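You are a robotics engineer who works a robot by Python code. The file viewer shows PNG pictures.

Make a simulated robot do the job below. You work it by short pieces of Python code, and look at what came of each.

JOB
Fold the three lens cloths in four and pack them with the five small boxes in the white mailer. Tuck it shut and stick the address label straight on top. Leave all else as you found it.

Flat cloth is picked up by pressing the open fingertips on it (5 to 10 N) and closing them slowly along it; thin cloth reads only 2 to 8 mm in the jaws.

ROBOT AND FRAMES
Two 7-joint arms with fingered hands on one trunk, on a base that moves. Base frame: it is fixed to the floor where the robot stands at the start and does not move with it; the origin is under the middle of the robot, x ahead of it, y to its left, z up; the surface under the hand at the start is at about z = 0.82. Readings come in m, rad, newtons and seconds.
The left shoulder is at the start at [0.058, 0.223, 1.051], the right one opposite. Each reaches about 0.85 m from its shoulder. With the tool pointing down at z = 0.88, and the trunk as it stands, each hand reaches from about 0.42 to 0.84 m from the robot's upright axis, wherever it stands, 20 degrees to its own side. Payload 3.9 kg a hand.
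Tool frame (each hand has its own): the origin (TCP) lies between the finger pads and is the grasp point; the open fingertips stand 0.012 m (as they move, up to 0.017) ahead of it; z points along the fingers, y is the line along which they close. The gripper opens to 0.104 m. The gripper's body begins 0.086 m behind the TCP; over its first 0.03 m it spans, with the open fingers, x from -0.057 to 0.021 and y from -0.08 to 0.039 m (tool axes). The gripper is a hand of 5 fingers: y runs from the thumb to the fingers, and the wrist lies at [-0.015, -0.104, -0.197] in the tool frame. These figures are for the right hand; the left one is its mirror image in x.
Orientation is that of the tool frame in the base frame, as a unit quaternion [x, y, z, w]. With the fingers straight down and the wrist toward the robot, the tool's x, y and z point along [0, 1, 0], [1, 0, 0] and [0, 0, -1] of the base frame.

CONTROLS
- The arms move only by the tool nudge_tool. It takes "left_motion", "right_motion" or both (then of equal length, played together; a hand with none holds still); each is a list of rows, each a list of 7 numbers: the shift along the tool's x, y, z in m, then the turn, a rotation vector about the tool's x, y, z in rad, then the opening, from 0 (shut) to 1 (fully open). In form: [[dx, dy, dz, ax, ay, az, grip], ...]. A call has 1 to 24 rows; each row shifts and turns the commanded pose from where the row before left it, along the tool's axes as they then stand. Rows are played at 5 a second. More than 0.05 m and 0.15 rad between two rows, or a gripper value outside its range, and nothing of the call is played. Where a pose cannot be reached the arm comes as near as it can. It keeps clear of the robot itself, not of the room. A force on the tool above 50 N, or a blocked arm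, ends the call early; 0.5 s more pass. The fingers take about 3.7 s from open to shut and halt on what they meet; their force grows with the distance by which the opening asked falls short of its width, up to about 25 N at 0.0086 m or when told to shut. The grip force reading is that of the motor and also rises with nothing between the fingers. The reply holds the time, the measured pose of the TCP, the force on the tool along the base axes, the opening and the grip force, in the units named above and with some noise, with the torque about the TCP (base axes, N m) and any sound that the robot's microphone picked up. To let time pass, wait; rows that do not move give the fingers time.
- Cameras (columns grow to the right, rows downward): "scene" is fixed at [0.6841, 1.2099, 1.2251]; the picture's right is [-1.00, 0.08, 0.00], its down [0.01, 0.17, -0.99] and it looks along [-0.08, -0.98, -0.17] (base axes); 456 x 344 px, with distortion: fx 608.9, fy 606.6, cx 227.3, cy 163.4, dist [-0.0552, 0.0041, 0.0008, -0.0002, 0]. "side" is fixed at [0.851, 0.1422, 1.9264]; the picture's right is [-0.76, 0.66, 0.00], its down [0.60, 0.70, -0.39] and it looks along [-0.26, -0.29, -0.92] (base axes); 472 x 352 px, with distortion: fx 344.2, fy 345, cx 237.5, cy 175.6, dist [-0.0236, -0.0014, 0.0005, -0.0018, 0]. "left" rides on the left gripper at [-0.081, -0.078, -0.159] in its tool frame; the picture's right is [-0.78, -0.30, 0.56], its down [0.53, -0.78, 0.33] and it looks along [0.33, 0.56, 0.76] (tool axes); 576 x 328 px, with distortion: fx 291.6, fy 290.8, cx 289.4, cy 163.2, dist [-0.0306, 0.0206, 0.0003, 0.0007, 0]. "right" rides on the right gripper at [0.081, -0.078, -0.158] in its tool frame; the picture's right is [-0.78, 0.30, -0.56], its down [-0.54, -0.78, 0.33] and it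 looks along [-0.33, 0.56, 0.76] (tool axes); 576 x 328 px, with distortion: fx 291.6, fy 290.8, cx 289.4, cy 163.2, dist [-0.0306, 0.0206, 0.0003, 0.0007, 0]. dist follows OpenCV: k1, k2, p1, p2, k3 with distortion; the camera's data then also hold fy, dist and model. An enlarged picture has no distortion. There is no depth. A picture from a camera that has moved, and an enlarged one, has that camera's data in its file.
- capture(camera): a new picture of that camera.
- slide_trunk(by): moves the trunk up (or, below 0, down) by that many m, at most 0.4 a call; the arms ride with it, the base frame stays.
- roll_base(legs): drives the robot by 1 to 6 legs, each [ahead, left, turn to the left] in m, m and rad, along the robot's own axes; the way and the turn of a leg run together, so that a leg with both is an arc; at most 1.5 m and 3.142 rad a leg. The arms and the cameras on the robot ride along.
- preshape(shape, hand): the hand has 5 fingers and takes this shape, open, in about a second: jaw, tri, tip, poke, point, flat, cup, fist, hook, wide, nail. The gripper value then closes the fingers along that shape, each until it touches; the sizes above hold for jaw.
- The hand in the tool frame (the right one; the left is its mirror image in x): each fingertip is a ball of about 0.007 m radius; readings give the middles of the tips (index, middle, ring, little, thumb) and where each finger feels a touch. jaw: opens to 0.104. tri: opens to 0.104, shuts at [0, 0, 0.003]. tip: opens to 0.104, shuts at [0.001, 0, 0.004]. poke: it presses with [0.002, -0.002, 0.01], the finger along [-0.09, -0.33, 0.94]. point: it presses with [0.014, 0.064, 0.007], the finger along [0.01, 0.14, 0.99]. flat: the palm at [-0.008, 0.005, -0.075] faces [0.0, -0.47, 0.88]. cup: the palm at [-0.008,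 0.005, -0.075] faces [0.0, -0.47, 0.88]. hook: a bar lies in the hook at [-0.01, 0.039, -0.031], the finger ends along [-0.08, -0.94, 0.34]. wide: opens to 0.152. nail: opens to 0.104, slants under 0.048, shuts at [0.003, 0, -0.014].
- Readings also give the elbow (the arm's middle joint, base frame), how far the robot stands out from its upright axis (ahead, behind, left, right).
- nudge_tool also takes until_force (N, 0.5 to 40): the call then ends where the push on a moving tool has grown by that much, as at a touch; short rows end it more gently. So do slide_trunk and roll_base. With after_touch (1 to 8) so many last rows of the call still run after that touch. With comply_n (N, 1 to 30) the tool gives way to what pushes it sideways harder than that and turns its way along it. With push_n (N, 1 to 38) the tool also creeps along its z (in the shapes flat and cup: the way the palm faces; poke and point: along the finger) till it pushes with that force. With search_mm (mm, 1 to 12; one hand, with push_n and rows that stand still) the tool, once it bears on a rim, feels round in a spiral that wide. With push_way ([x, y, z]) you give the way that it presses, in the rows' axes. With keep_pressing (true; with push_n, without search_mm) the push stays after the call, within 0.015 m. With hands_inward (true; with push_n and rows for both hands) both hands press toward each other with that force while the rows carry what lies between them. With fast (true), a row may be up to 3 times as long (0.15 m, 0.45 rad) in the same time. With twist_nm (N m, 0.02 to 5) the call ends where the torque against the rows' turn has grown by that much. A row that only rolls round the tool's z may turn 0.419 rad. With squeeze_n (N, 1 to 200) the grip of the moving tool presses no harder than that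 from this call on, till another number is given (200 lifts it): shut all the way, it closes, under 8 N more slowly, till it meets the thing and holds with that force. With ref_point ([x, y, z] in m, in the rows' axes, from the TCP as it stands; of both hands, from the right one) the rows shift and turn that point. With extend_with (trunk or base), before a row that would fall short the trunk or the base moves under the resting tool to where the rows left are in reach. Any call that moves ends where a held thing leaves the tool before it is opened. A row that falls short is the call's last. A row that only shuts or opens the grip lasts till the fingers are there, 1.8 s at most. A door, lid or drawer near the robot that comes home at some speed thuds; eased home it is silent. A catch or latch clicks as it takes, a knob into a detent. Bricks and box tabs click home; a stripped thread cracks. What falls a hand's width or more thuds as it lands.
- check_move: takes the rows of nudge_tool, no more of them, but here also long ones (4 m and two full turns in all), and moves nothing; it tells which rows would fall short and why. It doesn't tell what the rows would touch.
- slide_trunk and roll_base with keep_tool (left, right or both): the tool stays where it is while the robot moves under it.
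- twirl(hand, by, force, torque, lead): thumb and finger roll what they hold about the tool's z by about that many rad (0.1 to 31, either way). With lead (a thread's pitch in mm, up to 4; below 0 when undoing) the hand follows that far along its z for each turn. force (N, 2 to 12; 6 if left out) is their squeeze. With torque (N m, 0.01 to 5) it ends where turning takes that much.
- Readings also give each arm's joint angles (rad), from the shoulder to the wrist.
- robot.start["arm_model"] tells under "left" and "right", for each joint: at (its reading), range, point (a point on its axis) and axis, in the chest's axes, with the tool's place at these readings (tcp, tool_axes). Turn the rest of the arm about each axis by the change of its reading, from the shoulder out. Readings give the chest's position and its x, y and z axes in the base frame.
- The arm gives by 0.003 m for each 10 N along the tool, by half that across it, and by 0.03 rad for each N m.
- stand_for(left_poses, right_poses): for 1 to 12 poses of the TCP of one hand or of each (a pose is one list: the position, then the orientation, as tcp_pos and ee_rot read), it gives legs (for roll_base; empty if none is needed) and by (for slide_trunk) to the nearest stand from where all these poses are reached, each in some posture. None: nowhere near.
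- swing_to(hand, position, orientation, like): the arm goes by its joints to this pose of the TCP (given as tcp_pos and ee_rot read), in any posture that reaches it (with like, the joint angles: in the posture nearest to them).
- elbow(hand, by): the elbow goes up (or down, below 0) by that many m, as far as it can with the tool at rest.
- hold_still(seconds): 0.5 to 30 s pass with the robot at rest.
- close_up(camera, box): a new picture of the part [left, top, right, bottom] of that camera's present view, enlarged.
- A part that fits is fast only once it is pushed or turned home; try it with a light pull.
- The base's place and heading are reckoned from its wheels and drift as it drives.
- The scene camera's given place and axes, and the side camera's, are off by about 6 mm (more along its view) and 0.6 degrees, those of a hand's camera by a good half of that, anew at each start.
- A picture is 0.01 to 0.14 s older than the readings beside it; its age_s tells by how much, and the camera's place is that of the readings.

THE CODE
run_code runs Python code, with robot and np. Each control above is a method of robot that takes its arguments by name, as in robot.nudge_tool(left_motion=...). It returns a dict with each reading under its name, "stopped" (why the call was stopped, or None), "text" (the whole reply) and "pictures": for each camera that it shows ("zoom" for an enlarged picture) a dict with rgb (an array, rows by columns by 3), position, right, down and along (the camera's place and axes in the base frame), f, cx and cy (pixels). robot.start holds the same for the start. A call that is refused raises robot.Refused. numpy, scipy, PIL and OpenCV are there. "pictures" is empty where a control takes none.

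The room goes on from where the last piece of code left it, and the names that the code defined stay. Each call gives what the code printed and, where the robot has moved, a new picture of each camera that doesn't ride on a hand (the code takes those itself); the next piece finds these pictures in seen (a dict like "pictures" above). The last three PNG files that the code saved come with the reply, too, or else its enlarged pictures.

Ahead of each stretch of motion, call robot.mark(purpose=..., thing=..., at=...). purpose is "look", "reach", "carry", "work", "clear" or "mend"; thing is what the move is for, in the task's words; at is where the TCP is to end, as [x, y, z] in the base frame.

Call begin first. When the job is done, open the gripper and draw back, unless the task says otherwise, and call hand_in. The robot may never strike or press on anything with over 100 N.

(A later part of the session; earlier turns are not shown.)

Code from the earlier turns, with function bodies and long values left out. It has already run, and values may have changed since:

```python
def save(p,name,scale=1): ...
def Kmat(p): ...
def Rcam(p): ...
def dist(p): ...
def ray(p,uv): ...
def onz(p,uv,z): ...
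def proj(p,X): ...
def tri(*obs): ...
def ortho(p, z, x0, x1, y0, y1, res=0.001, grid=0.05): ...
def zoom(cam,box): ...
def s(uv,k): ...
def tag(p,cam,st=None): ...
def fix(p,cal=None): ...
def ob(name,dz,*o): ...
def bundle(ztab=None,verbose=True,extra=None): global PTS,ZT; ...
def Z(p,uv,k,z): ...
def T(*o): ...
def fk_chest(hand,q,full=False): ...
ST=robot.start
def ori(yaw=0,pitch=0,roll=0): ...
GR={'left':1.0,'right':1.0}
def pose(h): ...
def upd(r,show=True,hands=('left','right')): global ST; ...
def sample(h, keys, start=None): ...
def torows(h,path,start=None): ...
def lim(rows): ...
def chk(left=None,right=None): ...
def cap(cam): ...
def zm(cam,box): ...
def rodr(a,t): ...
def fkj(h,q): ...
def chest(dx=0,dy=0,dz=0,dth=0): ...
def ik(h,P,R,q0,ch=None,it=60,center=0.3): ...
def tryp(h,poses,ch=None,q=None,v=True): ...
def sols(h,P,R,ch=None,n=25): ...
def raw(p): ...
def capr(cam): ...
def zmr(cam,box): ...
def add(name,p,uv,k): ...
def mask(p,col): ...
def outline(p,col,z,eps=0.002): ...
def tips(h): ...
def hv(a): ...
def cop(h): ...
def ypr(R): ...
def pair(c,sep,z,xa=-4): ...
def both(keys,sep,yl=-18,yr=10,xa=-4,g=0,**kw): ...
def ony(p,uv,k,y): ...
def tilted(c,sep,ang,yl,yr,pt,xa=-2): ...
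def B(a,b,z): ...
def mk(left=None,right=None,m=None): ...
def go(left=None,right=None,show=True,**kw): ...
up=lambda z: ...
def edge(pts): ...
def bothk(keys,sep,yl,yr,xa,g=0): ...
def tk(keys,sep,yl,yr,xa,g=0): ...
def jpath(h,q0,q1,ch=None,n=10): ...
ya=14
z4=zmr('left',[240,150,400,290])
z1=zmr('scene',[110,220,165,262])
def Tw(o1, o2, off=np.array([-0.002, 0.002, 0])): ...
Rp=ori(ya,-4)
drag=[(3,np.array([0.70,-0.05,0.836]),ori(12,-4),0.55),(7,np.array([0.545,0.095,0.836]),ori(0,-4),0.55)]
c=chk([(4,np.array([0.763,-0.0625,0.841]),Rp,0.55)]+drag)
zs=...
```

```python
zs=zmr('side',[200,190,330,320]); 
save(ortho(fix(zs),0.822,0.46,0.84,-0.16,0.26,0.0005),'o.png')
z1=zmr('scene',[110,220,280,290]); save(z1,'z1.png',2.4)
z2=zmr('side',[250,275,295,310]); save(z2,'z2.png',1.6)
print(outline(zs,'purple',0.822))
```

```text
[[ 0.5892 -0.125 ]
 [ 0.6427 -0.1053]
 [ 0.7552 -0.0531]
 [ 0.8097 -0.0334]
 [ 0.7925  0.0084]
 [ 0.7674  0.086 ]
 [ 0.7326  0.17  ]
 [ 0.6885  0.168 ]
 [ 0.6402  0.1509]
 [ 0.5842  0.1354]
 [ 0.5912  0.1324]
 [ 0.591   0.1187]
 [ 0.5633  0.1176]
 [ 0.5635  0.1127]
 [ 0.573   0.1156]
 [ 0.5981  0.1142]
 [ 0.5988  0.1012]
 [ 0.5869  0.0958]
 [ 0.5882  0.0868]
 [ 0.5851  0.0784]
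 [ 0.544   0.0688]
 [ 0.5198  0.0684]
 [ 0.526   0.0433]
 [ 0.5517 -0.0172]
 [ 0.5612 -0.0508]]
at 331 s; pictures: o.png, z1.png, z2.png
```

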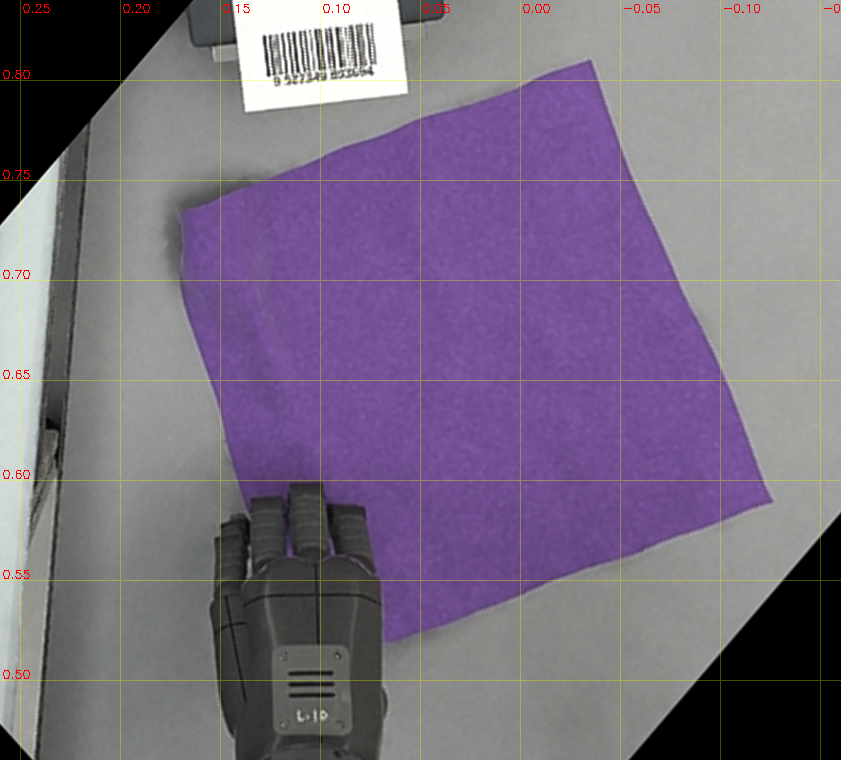

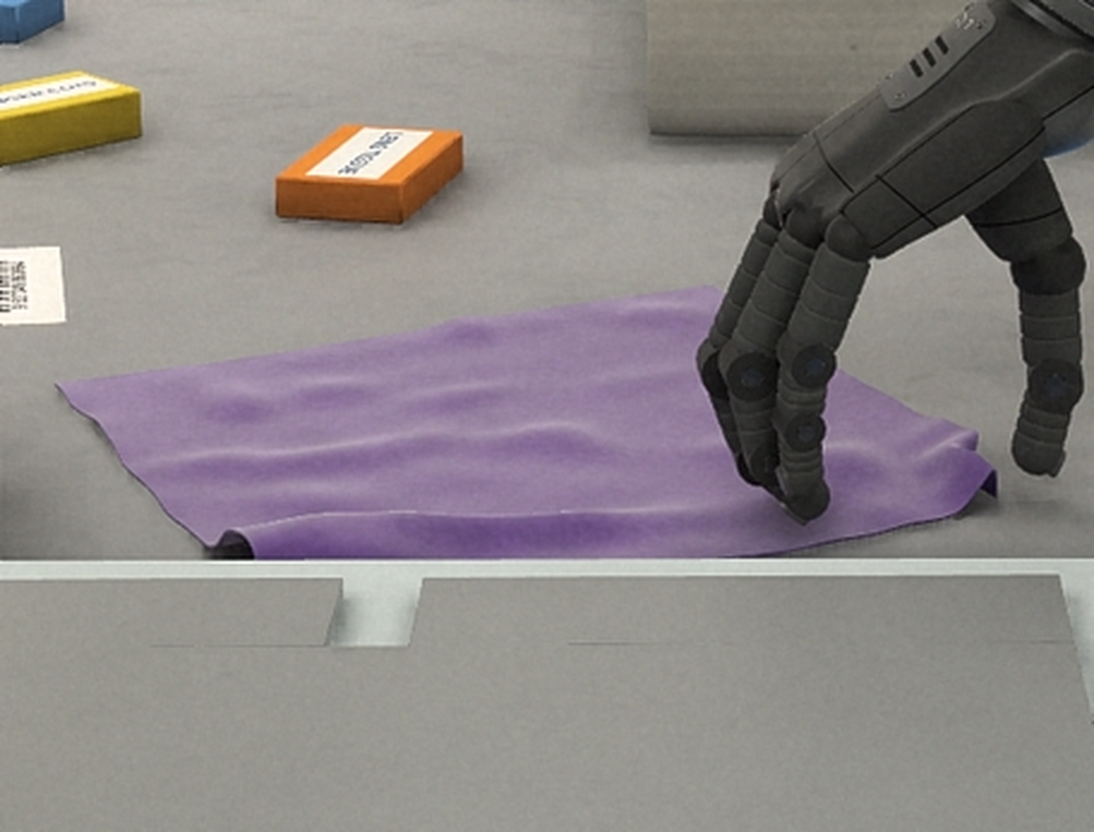

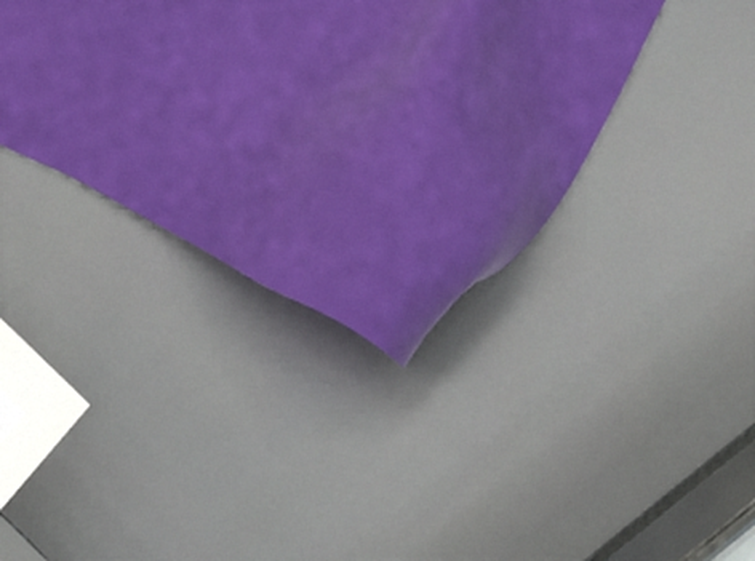

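```python
off=np.array([-0.002,0.002,0])
PL=np.array([0.623,0.117,0.8365])+off; PR=np.array([0.686,-0.052,0.8365])+off
yl,yr=6,35
L=[(3,np.array([0.555,0.10,0.868]),ori(0,-1),0.52),(6,PL+up(0.03),ori(yl,1),0.48)]
Rr=[(4,np.array([0.60,-0.11,0.97]),ori(44,10),0.45),(5,PR+up(0.03),ori(yr,1),0.48)]
c=chk(L,Rr)
print(tryp('right',[(p,R) for n,p,R,g in Rr]));print(tryp('left',[(p,R) for n,p,R,g in L]))
if 'every row is in reach' in c['text']:
    robot.mark(purpose='reach',thing='purple lens cloth',at=((PL+PR)/2).round(3).tolist())
    r=go(L,Rr)
    zs=zmr('side',[200,190,330,320]); save(ortho(fix(zs),0.822,0.46,0.84,-0.16,0.26,0.0005),'o.png')
    pl=capr('left');pr=capr('right')
    save(np.vstack([pl['rgb'],pr['rgb']]),'h.png',1.6)
    a=ortho(fix(pl),0.822,0.46,0.84,-0.16,0.22,0.0006);b=ortho(fix(pr),0.822,0.46,0.84,-0.16,0.22,0.0006)
    save(np.hstack([a,b]),'o2.png')
    print(ST['left_joint angles'],ST['right_joint angles'])
```

```text
rows left 9 max step 0.016 turn 0.018
  rows right 9 max step 0.032 turn 0.044
every row is in reach
left fingertips at the last pose, as now bent (base frame): [[0.658, 0.116, 0.861], [0.656, 0.133, 0.861], [0.656, 0.149, 0.865], [0.656, 0.165, 0.877], [0.587, 0.114, 0.861]]
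right fingertips at the last pose, as now bent (base frame): [[0.704, -0.029, 0.863], [0.713, -0.042, 0.864], [0.722, -0.056, 0.867], [0.733, -0.068, 0.879], [0.662, -0.066, 0.863]]
right [ 0.6  -0.11  0.97] err 0.000 marg 0.42 [ 0.95  0.78 -1.19  2.09  0.77 -0.97  0.53] elbow [ 0.39 -0.49  1.11]
right [ 0.684 -0.05   0.866] err 0.000 marg 0.78 [ 0.95  0.38 -1.28  1.51  0.68 -0.97  0.53] elbow [ 0.44 -0.38  1.07]
(np.float64(0.0), np.float64(0.42))
left [0.555 0.1   0.868] err 0.000 marg 0.35 [ 0.58  0.77 -1.1   2.16  0.27 -1.43  1.19] elbow [0.33 0.39 1.05]
left [0.621 0.119 0.866] err 0.000 marg 0.55 [ 0.66  0.72 -1.08  1.97  0.3  -1.37  1.2 ] elbow [0.35 0.38 1.05]
(np.float64(0.0), np.float64(0.35))
t 334.1 stopped: None
  > left joints allow a turn about the tool's z of: [4.014, -0.873]
  > right joints allow a turn about the tool's z of: [2.094, -1.571]
   left [0.6232 0.1184 0.8641] F [-0.3, 0.1, -0.3] w 0.0503 gf 0.1
   right [ 0.685  -0.0491  0.8659] F [0.0, -0.2, -0.1] w 0.0493 gf 0.1
   off target left [ 0.0022 -0.0006 -0.0024] 0.008
[0.623, 0.705, -1.03, 1.96, 0.283, -1.379, 1.155] [0.96, 0.386, -1.293, 1.517, 0.684, -0.965, 0.545]
at 334 s; pictures: scene, side, o.png, h.png, o2.png
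```

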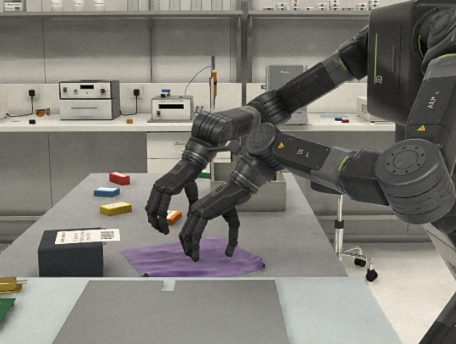

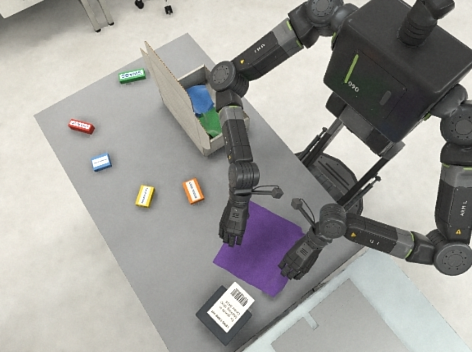

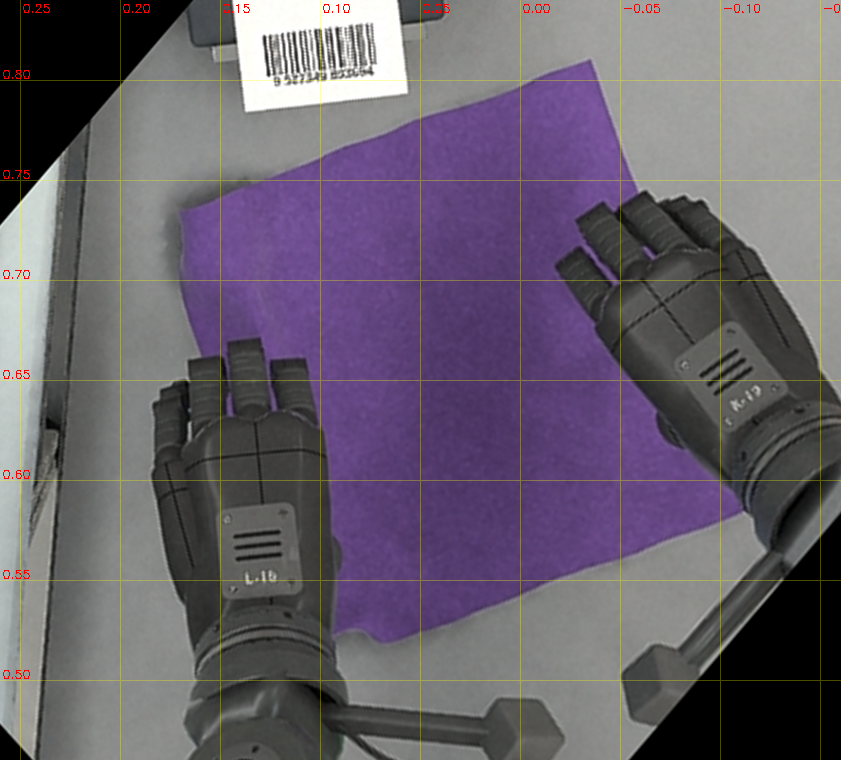

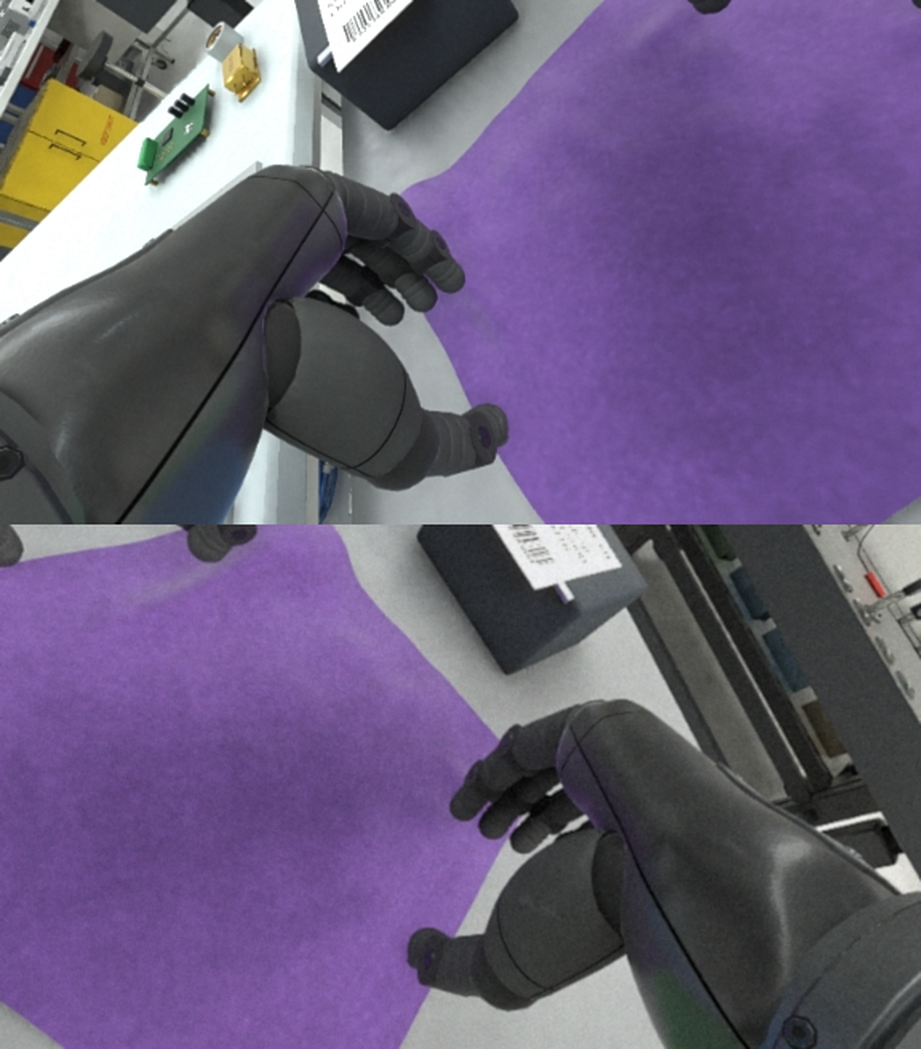

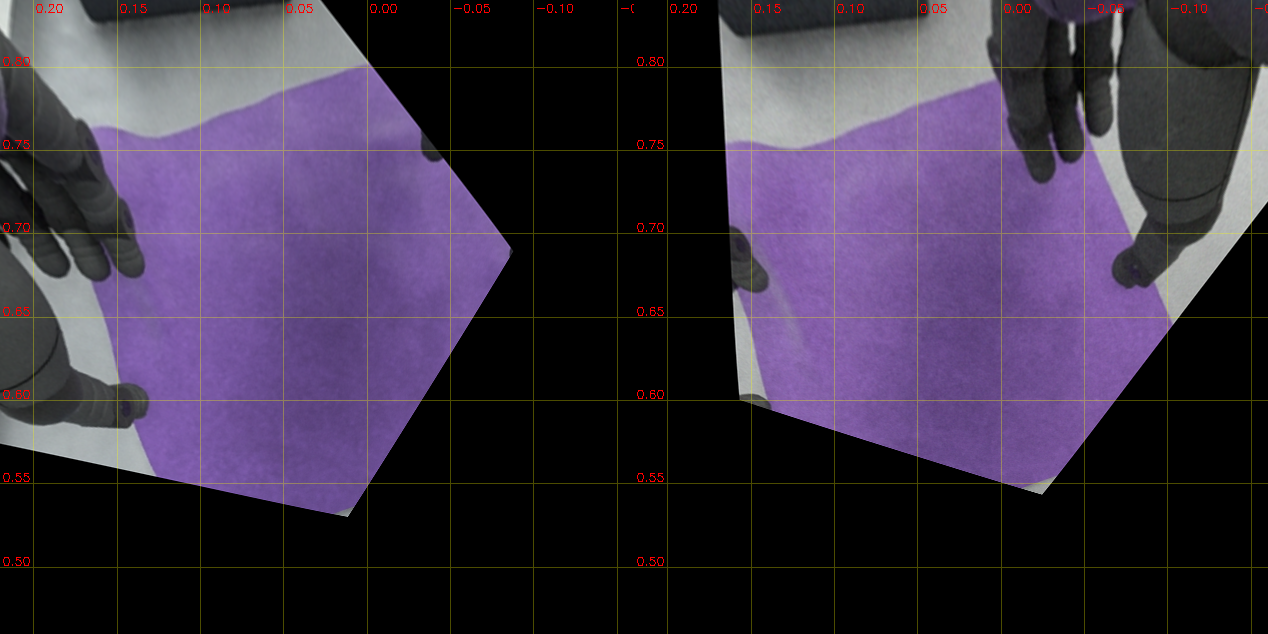

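```python
r=go(left=[(3,PL,ori(yl,0.9),0.48)],right=[(3,PR,ori(yr,0.5),0.48)])
r=go(left=[(5,None,None,0.48)],right=[(5,None,None,0.48)],push_n=8)
for h in ('left','right'): print(h,cop(h),ypr(pose(h)[1]))
```

```text
t 335.2 stopped: None
  > left joints allow a turn about the tool's z of: [3.84, -1.047]
  > right joints allow a turn about the tool's z of: [1.92, -1.571]
   left [0.6209 0.1186 0.8362] F [-0.6, -0.2, -0.6] w 0.0503 gf 0.1
   right [ 0.6836 -0.0508  0.8367] F [0.0, 0.1, 0.1] w 0.0493 gf 0.0
t 336.4 stopped: None
  > left_touch: [-, -, -, -, [-0.0036, -0.0371, 0.0123]]
  > right_touch: [-, -, -, -, [0.003, -0.0371, 0.012]]
  > left joints allow a turn about the tool's z of: [3.84, -1.047]
  > right joints allow a turn about the tool's z of: [1.92, -1.571]
   left [0.6214 0.1185 0.833 ] F [-0.6, 0.6, 8.5] w 0.0504 gf 0.0
   right [ 0.6837 -0.0499  0.832 ] F [-0.5, -0.3, 8.0] w 0.0503 gf 0.1
   off target left [ 0.0005 -0.0001 -0.0032] 0.003
   off target right [ 0.0001  0.0009 -0.0047] 0.003
left [-0.0021 -0.0208  0.0117] [ 6.16  0.8  -0.21]
right [ 0.0032 -0.0321  0.0118] [35.08  0.41 -0.3 ]
at 336 s; pictures: scene, side
```

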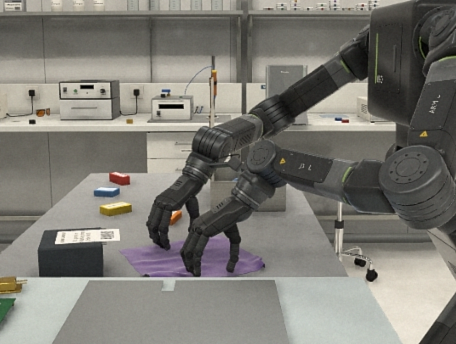

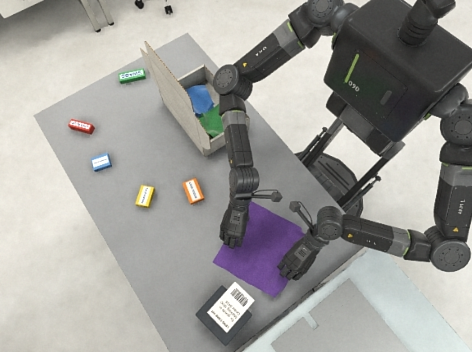

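```python
robot.mark(purpose='work',thing='purple lens cloth',at=((PL+PR)/2).round(3).tolist())
r=go(left=[(1,None,ori(yl,0.6),0.46),(6,None,ori(yl,1.0),0.22)],right=[(1,None,ori(yr,0.0),0.46),(6,None,ori(yr,0.7),0.22)],push_n=8)
for h in ('left','right'): print(h,cop(h),ypr(pose(h)[1]))
zs=zmr('side',[200,190,330,320]); save(ortho(fix(zs),0.822,0.46,0.84,-0.16,0.26,0.0005),'o.png')
pl=capr('left');pr=capr('right')
save(np.vstack([pl['rgb'],pr['rgb']]),'h.png',1.6)
```

```text
t 338.4 stopped: None
  > left_touch: [-, -, -, -, [-0.005, -0.0098, 0.0103]]
  > left joints allow a turn about the tool's z of: [3.84, -1.047]
  > right joints allow a turn about the tool's z of: [1.92, -1.571]
   left [0.6228 0.1184 0.8311] F [0.7, -0.2, 9.3] w 0.019 gf 2.9
   right [ 0.6838 -0.0491  0.8299] F [0.9, 0.9, 6.1] w 0.0231 gf 7.3
   off target left [ 0.0014 -0.0001 -0.0019] 0.015
   off target right [ 0.0001  0.0008 -0.0021] 0.009
left [-0.006   0.0186  0.0126] [ 6.17  1.76 -0.42]
right [-0.0001  0.0196  0.0124] [34.97  1.17  0.22]
at 339 s; pictures: scene, side, o.png, h.png
```

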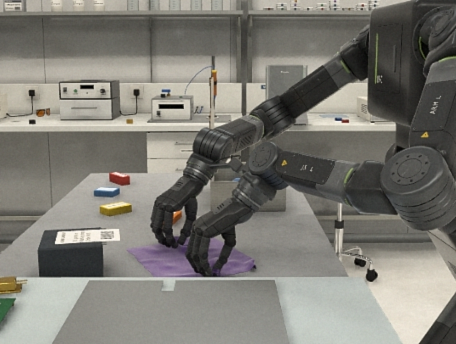

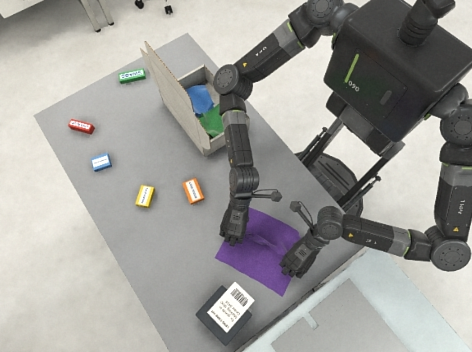

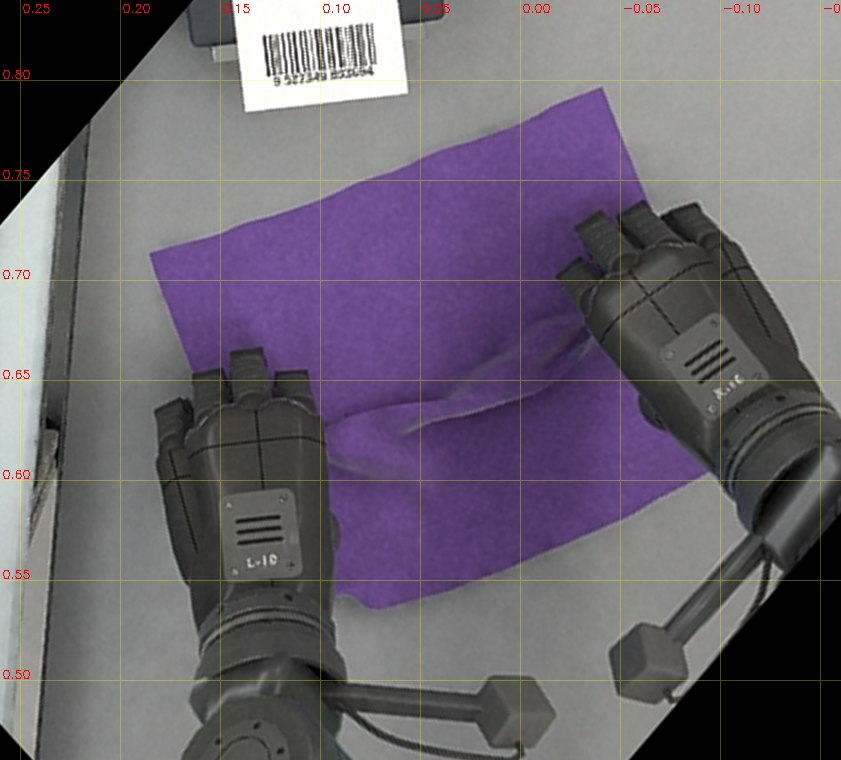

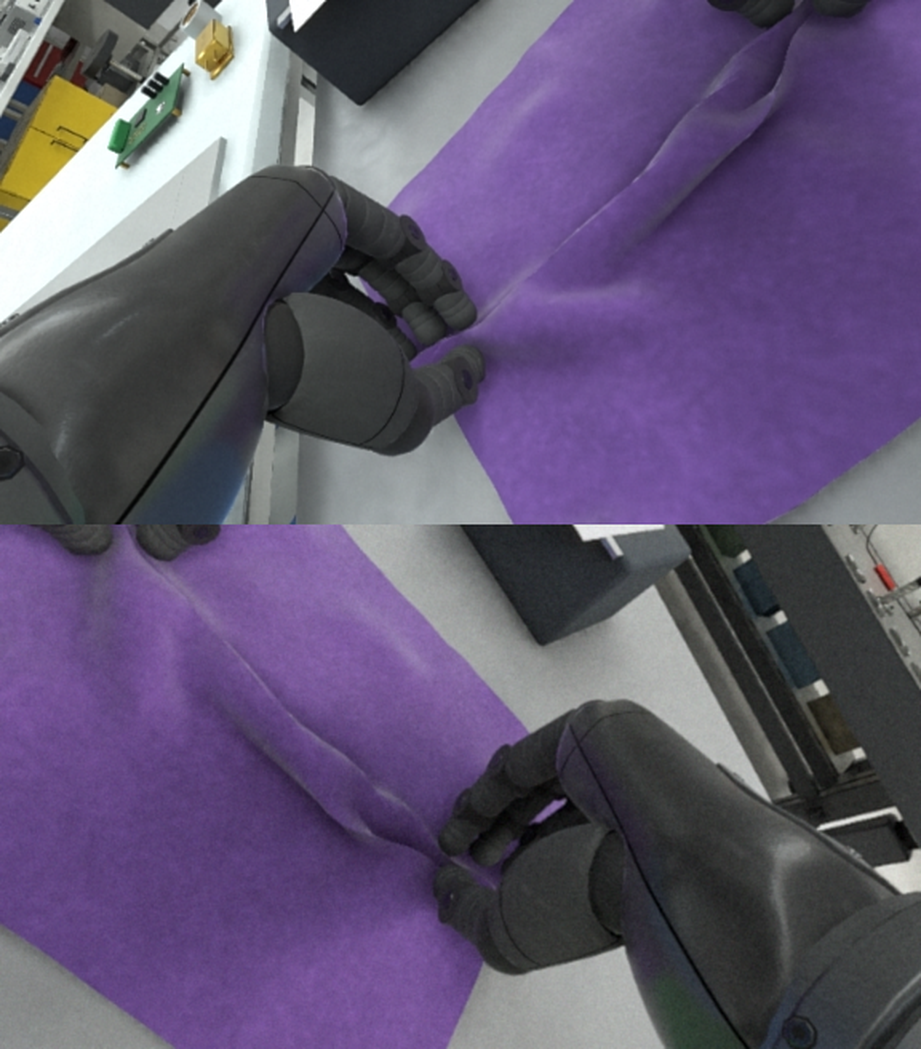

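```python
GR['left']=0.15;GR['right']=0.15
r=go(left=[(3,None,ori(yl,3.2),0.0),(3,None,None,0)],right=[(3,None,ori(yr,3.0),0.0),(3,None,None,0)],push_n=6)
pL=pose('left')[0];pR=pose('right')[0]
if not r['stopped']:
    r=go(left=[(2,np.r_[pL[:2],0.838],ori(yl,3),0),(4,np.r_[pL[:2],0.88],ori(yl,3),0)],right=[(2,np.r_[pR[:2],0.838],ori(yr,3),0),(4,np.r_[pR[:2],0.88],ori(yr,3),0)])
zs=zmr('side',[200,190,330,320]); save(ortho(fix(zs),0.822,0.46,0.84,-0.16,0.26,0.0005),'o.png')
pl=capr('left');pr=capr('right')
save(np.vstack([pl['rgb'],pr['rgb']]),'h.png',1.6)
z1=zmr('scene',[130,200,270,290]); save(z1,'z1.png',2)
```

```text
t 340.5 stopped: None
  > left joints allow a turn about the tool's z of: [4.014, -1.047]
  > right joints allow a turn about the tool's z of: [1.92, -1.571]
   left [0.6218 0.1182 0.8323] F [-0.5, 0.2, 7.1] w 0.0066 gf 14.4
   right [ 0.6838 -0.0495  0.8309] F [-0.3, 0.5, 6.5] w 0.0078 gf 18.2
t 342.2 stopped: None
  > left joints allow a turn about the tool's z of: [4.014, -0.873]
  > right joints allow a turn about the tool's z of: [2.094, -1.745]
   left [0.621  0.1187 0.8761] F [-0.4, 0.0, -0.3] w 0.0045 gf 14.3
   right [ 0.6833 -0.0504  0.8761] F [0.1, -0.2, -0.1] w 0.0036 gf 18.5
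   off target left [-0.0008  0.0005 -0.0039] 0.01
   off target right [-0.0005 -0.0009 -0.0039] 0.002
at 342 s; pictures: scene, side, o.png, h.png, z1.png
```

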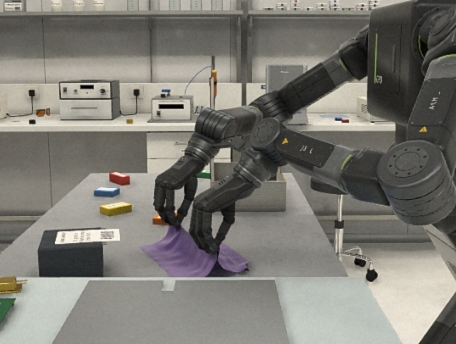

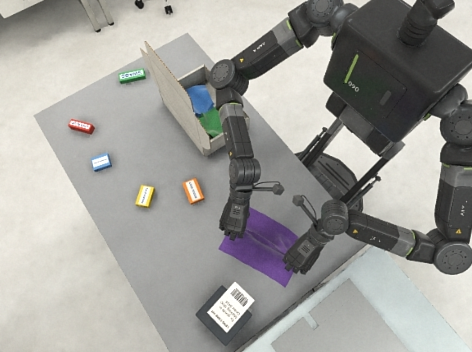

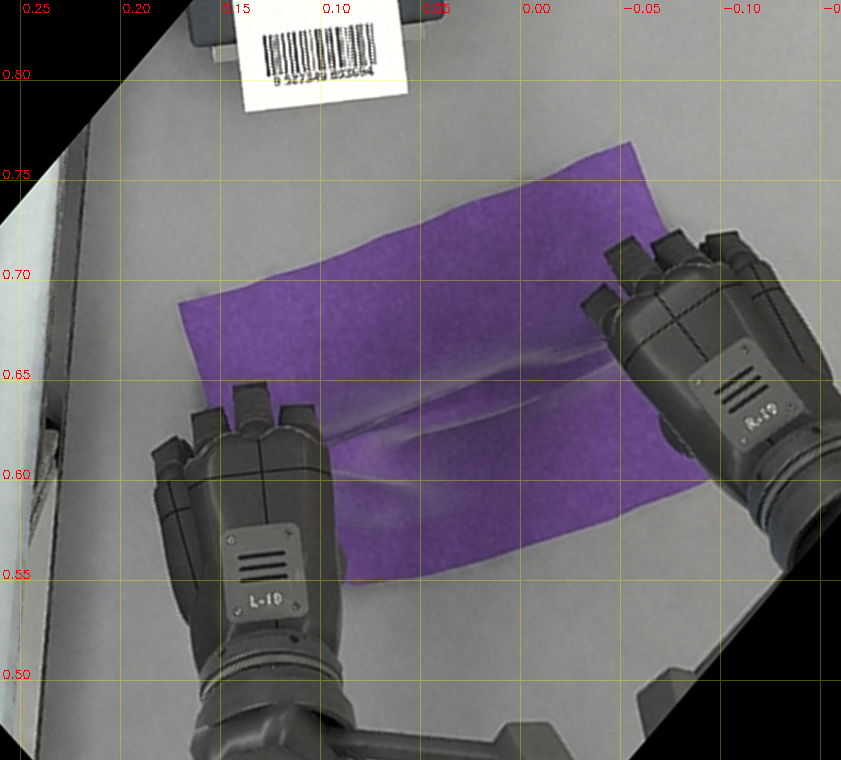

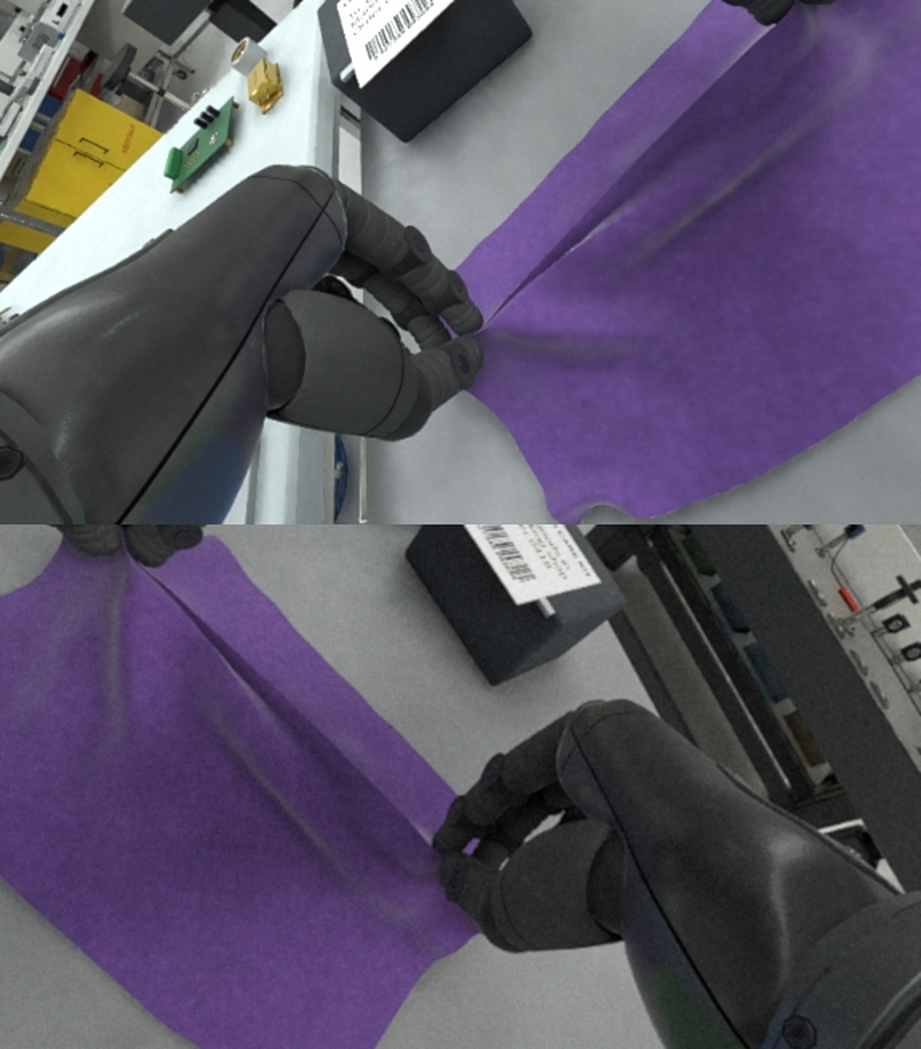

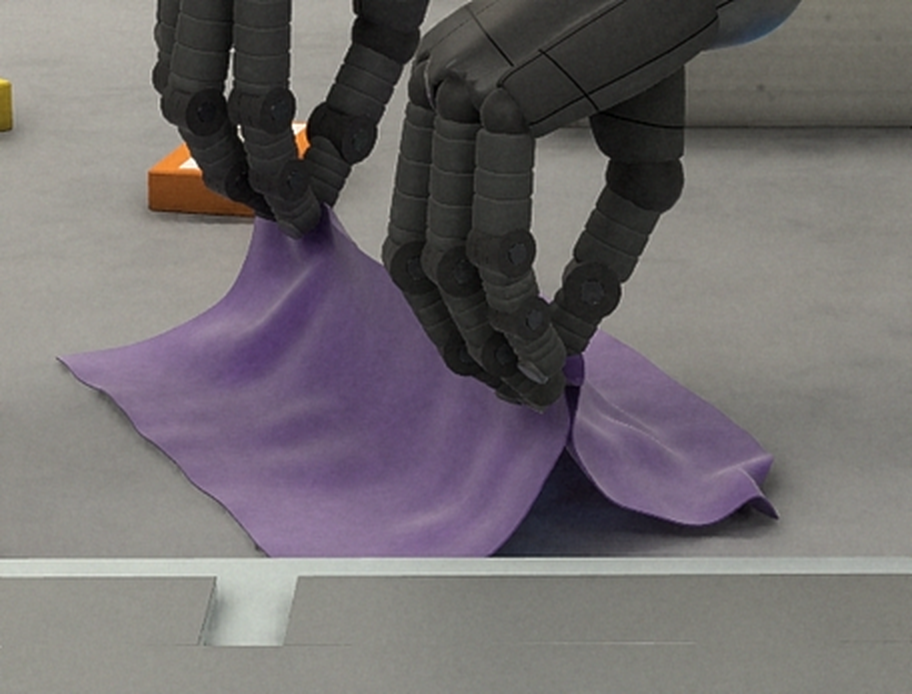

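```python
pL=pose('left')[0];pR=pose('right')[0]; sep=np.linalg.norm((pL-pR)[:2]); cc=(pL+pR)/2; print(sep,cc)
L,Rr=tk([(4,(0.655,0.025),0.95,0.95,12)],sep,2,36,16)
L2,R2=tk([(6,(0.715,-0.02),0.972,0.972,35)],sep,-24,22,-5)
c=chk(L+L2,Rr+R2)
if 'every row is in reach' in c['text']:
    robot.mark(purpose='work',thing='purple lens cloth',at=[0.715,-0.02,0.972])
    r=go(L+L2,Rr+R2)
    z1=zmr('scene',[110,170,230,260]); save(z1,'z1.png',2)
    pl=capr('left');pr=capr('right')
    save(np.vstack([pl['rgb'],pr['rgb']]),'h.png',1.6)
    print(ST['left_joint angles'],ST['right_joint angles'])
```

```text
0.18021126490871764 [0.6522 0.0341 0.8761]
  rows left 10 max step 0.025 turn 0.101
  rows right 10 max step 0.024 turn 0.078
every row is in reach
left fingertips at the last pose, as now bent (base frame): [[0.729, 0.06, 0.974], [0.735, 0.075, 0.974], [0.737, 0.093, 0.974], [0.738, 0.11, 0.985], [0.719, 0.07, 0.968]]
right fingertips at the last pose, as now bent (base frame): [[0.714, -0.099, 0.974], [0.718, -0.117, 0.974], [0.721, -0.133, 0.975], [0.722, -0.15, 0.986], [0.707, -0.109, 0.972]]
t 344.9 stopped: None
  > left joints allow a turn about the tool's z of: [5.411, -2.443]
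  > right joints allow a turn about the tool's z of: [1.745, -5.585]
   left [0.7231 0.07   0.9722] F [-0.4, -0.1, -0.4] w 0.0045 gf 13.6
   right [ 0.7065 -0.1093  0.9721] F [-0.8, 0.2, 0.4] w 0.0036 gf 18.7
[0.695, 0.782, -1.011, 1.885, 0.065, -0.62, 0.981] [0.656, 0.613, -1.002, 1.922, -0.04, -0.801, 0.969]
at 345 s; pictures: scene, side, z1.png, h.png
```

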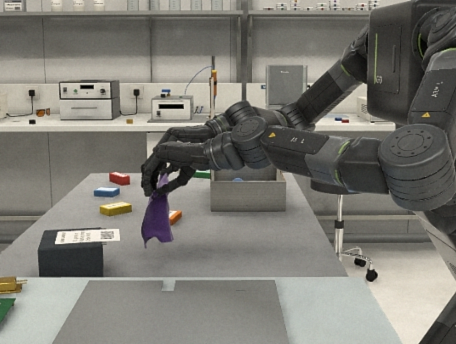

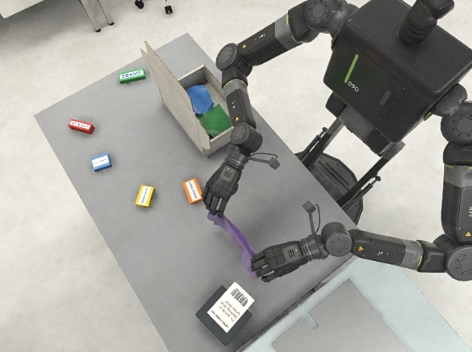

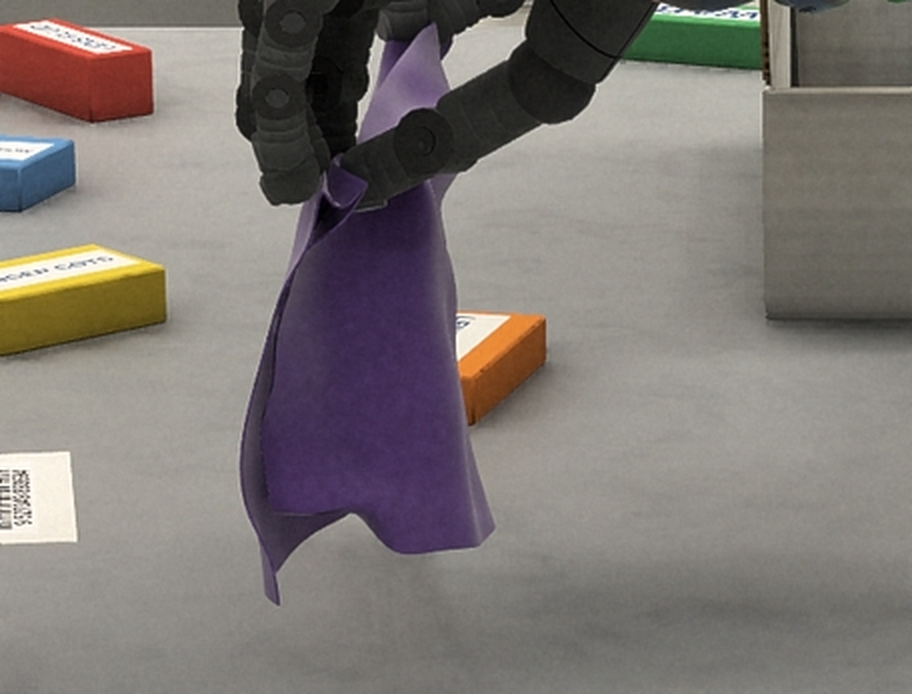

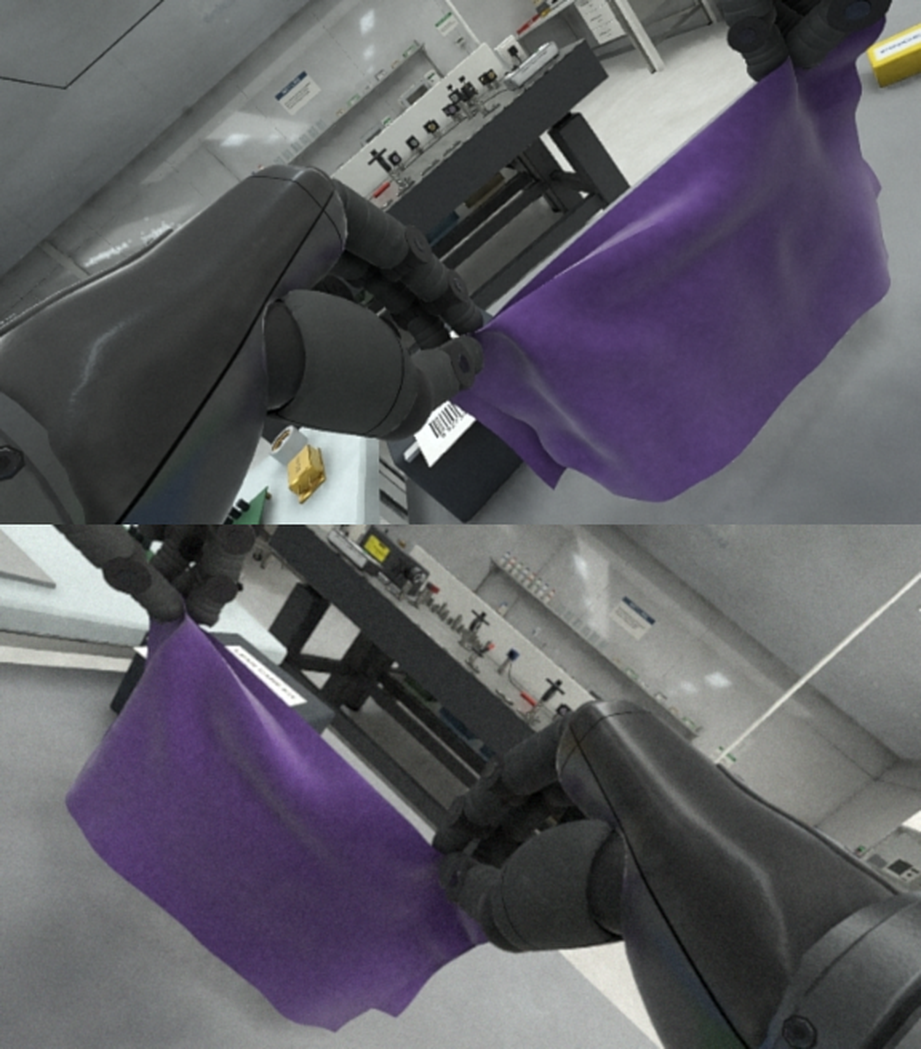

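```python
robot.mark(purpose='work',thing='purple lens cloth',at=[0.45,0.0,0.839])
L,Rr=tk([(2,(0.708,-0.019),0.955,0.955,36),(4,(0.65,-0.014),0.934,0.934,36),(2,(0.622,-0.012),0.92,0.92,36)],sep,-24,22,-5)
r=go(L,Rr)
z1=zmr('scene',[145,190,265,280]); save(z1,'z1.png',2)
pl=capr('left');pr=capr('right')
save(np.vstack([pl['rgb'],pr['rgb']]),'h.png',1.6)
zs=zmr('side',[215,185,315,270]); save(zs,'z2.png',2)
```

```text
t 347.6 stopped: None
  > left joints allow a turn about the tool's z of: [5.236, -1.92]
  > right joints allow a turn about the tool's z of: [1.396, -5.411]
   left [0.6299 0.0776 0.9197] F [-0.5, -0.2, -0.1] w 0.0045 gf 14.4
   right [ 0.6138 -0.102   0.9202] F [-0.6, 0.2, 0.7] w 0.0036 gf 18.0
at 348 s; pictures: scene, side, z1.png, h.png, z2.png
```

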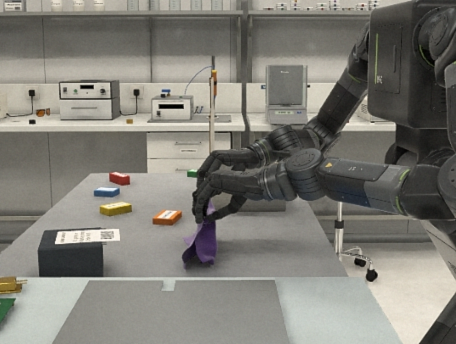

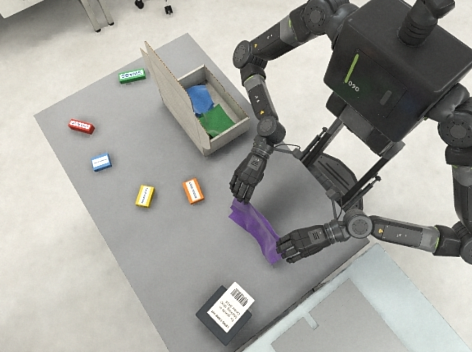

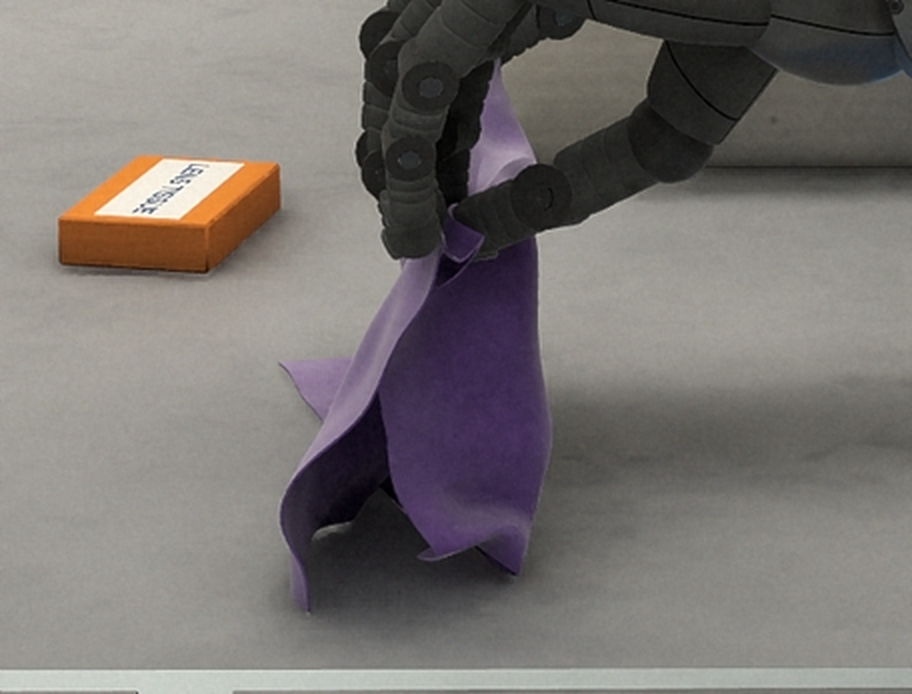

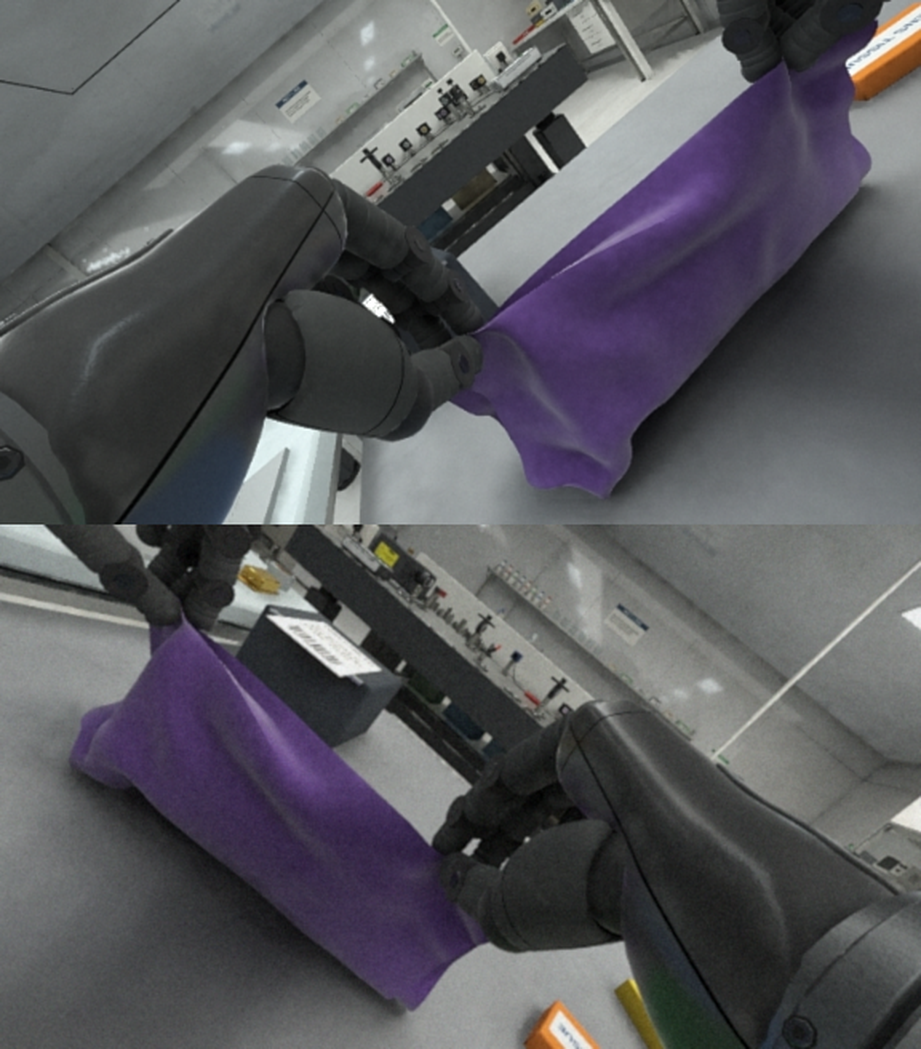

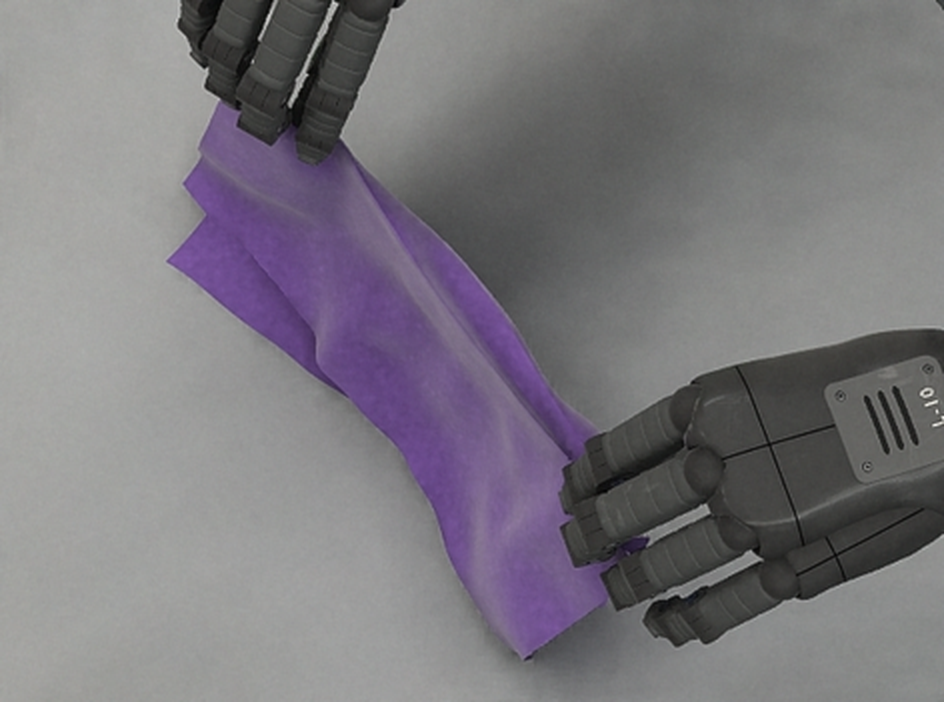

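```python
robot.mark(purpose='mend',thing='purple lens cloth',at=[0.33,0.02,0.96])
L,Rr=tk([(6,(0.58,-0.03),0.962,0.962,6)],sep,-20,10,-5)
c=chk(L,Rr)
ch=chest(-0.25,0.05,0)
for h,i,y_ in (('left',0,-20),('right',1,10)):
    tryp(h,[(pair((0.33,0.02),sep,0.885,-5)[i],ori(y_,3)),(pair((0.52,0.0),sep,0.839,-5)[i],ori(y_,-5))],ch)
if 'every row is in reach' in c['text']:
    r=go(L,Rr)
    r=upd(robot.roll_base(legs=[[-0.25,0.05,0.0]])); print(ST['robot x, y, heading'])
    sc=capr('scene'); uv=proj(fix(sc),pose('left')[0])[0]
    z1=zmr('scene',[int(uv[0]-70),int(uv[1]-25),int(uv[0]+50),int(uv[1]+66)]); save(z1,'z1.png',2)
    pl=capr('left');pr=capr('right')
    save(np.vstack([pl['rgb'],pr['rgb']]),'h.png',1.6)
```

```text
rows left 6 max step 0.010 turn 0.088
  rows right 6 max step 0.010 turn 0.094
every row is in reach
left fingertips at the last pose, as now bent (base frame): [[0.594, 0.051, 0.959], [0.599, 0.067, 0.96], [0.601, 0.084, 0.961], [0.607, 0.099, 0.974], [0.583, 0.061, 0.96]]
right fingertips at the last pose, as now bent (base frame): [[0.582, -0.111, 0.958], [0.583, -0.129, 0.96], [0.582, -0.146, 0.962], [0.586, -0.161, 0.974], [0.573, -0.12, 0.961]]
left [0.338 0.11  0.885] err 0.000 marg 0.43 [ 0.68  0.75 -1.13  2.08  0.4  -1.19  0.89] elbow [0.1  0.43 1.06]
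left [0.528 0.09  0.839] err 0.000 marg 0.71 [ 1.    0.31 -1.16  1.05  0.79 -0.95  0.39] elbow [0.2  0.31 1.08]
right [ 0.322 -0.07   0.885] err 0.000 marg 0.42 [ 0.57  0.54 -1.06  2.1   0.19 -1.45  0.99] elbow [ 0.09 -0.38  1.01]
right [ 0.512 -0.09   0.839] err 0.000 marg 0.70 [ 0.91  0.3  -1.06  1.17  0.58 -1.08  0.61] elbow [ 0.19 -0.3   1.06]
t 349.8 stopped: None
  > left joints allow a turn about the tool's z of: [4.014, -0.873]
  > right joints allow a turn about the tool's z of: [0.524, -4.189]
   left [0.5873 0.0594 0.9625] F [-0.4, 0.0, -0.5] w 0.0045 gf 14.6
   right [ 0.5726 -0.1199  0.962 ] F [0.0, -0.1, -0.1] w 0.0036 gf 18.8
t 352.2 stopped: None
   left [0.3342 0.1121 0.9624] F [-0.3, -0.4, -0.4] w 0.0045 gf 13.9
   right [ 0.3186 -0.0678  0.9624] F [0.0, 0.0, -0.2] w 0.0036 gf 17.8
[-0.0788, 0.0054, -0.0]
at 353 s; pictures: scene, side, z1.png, h.png
```

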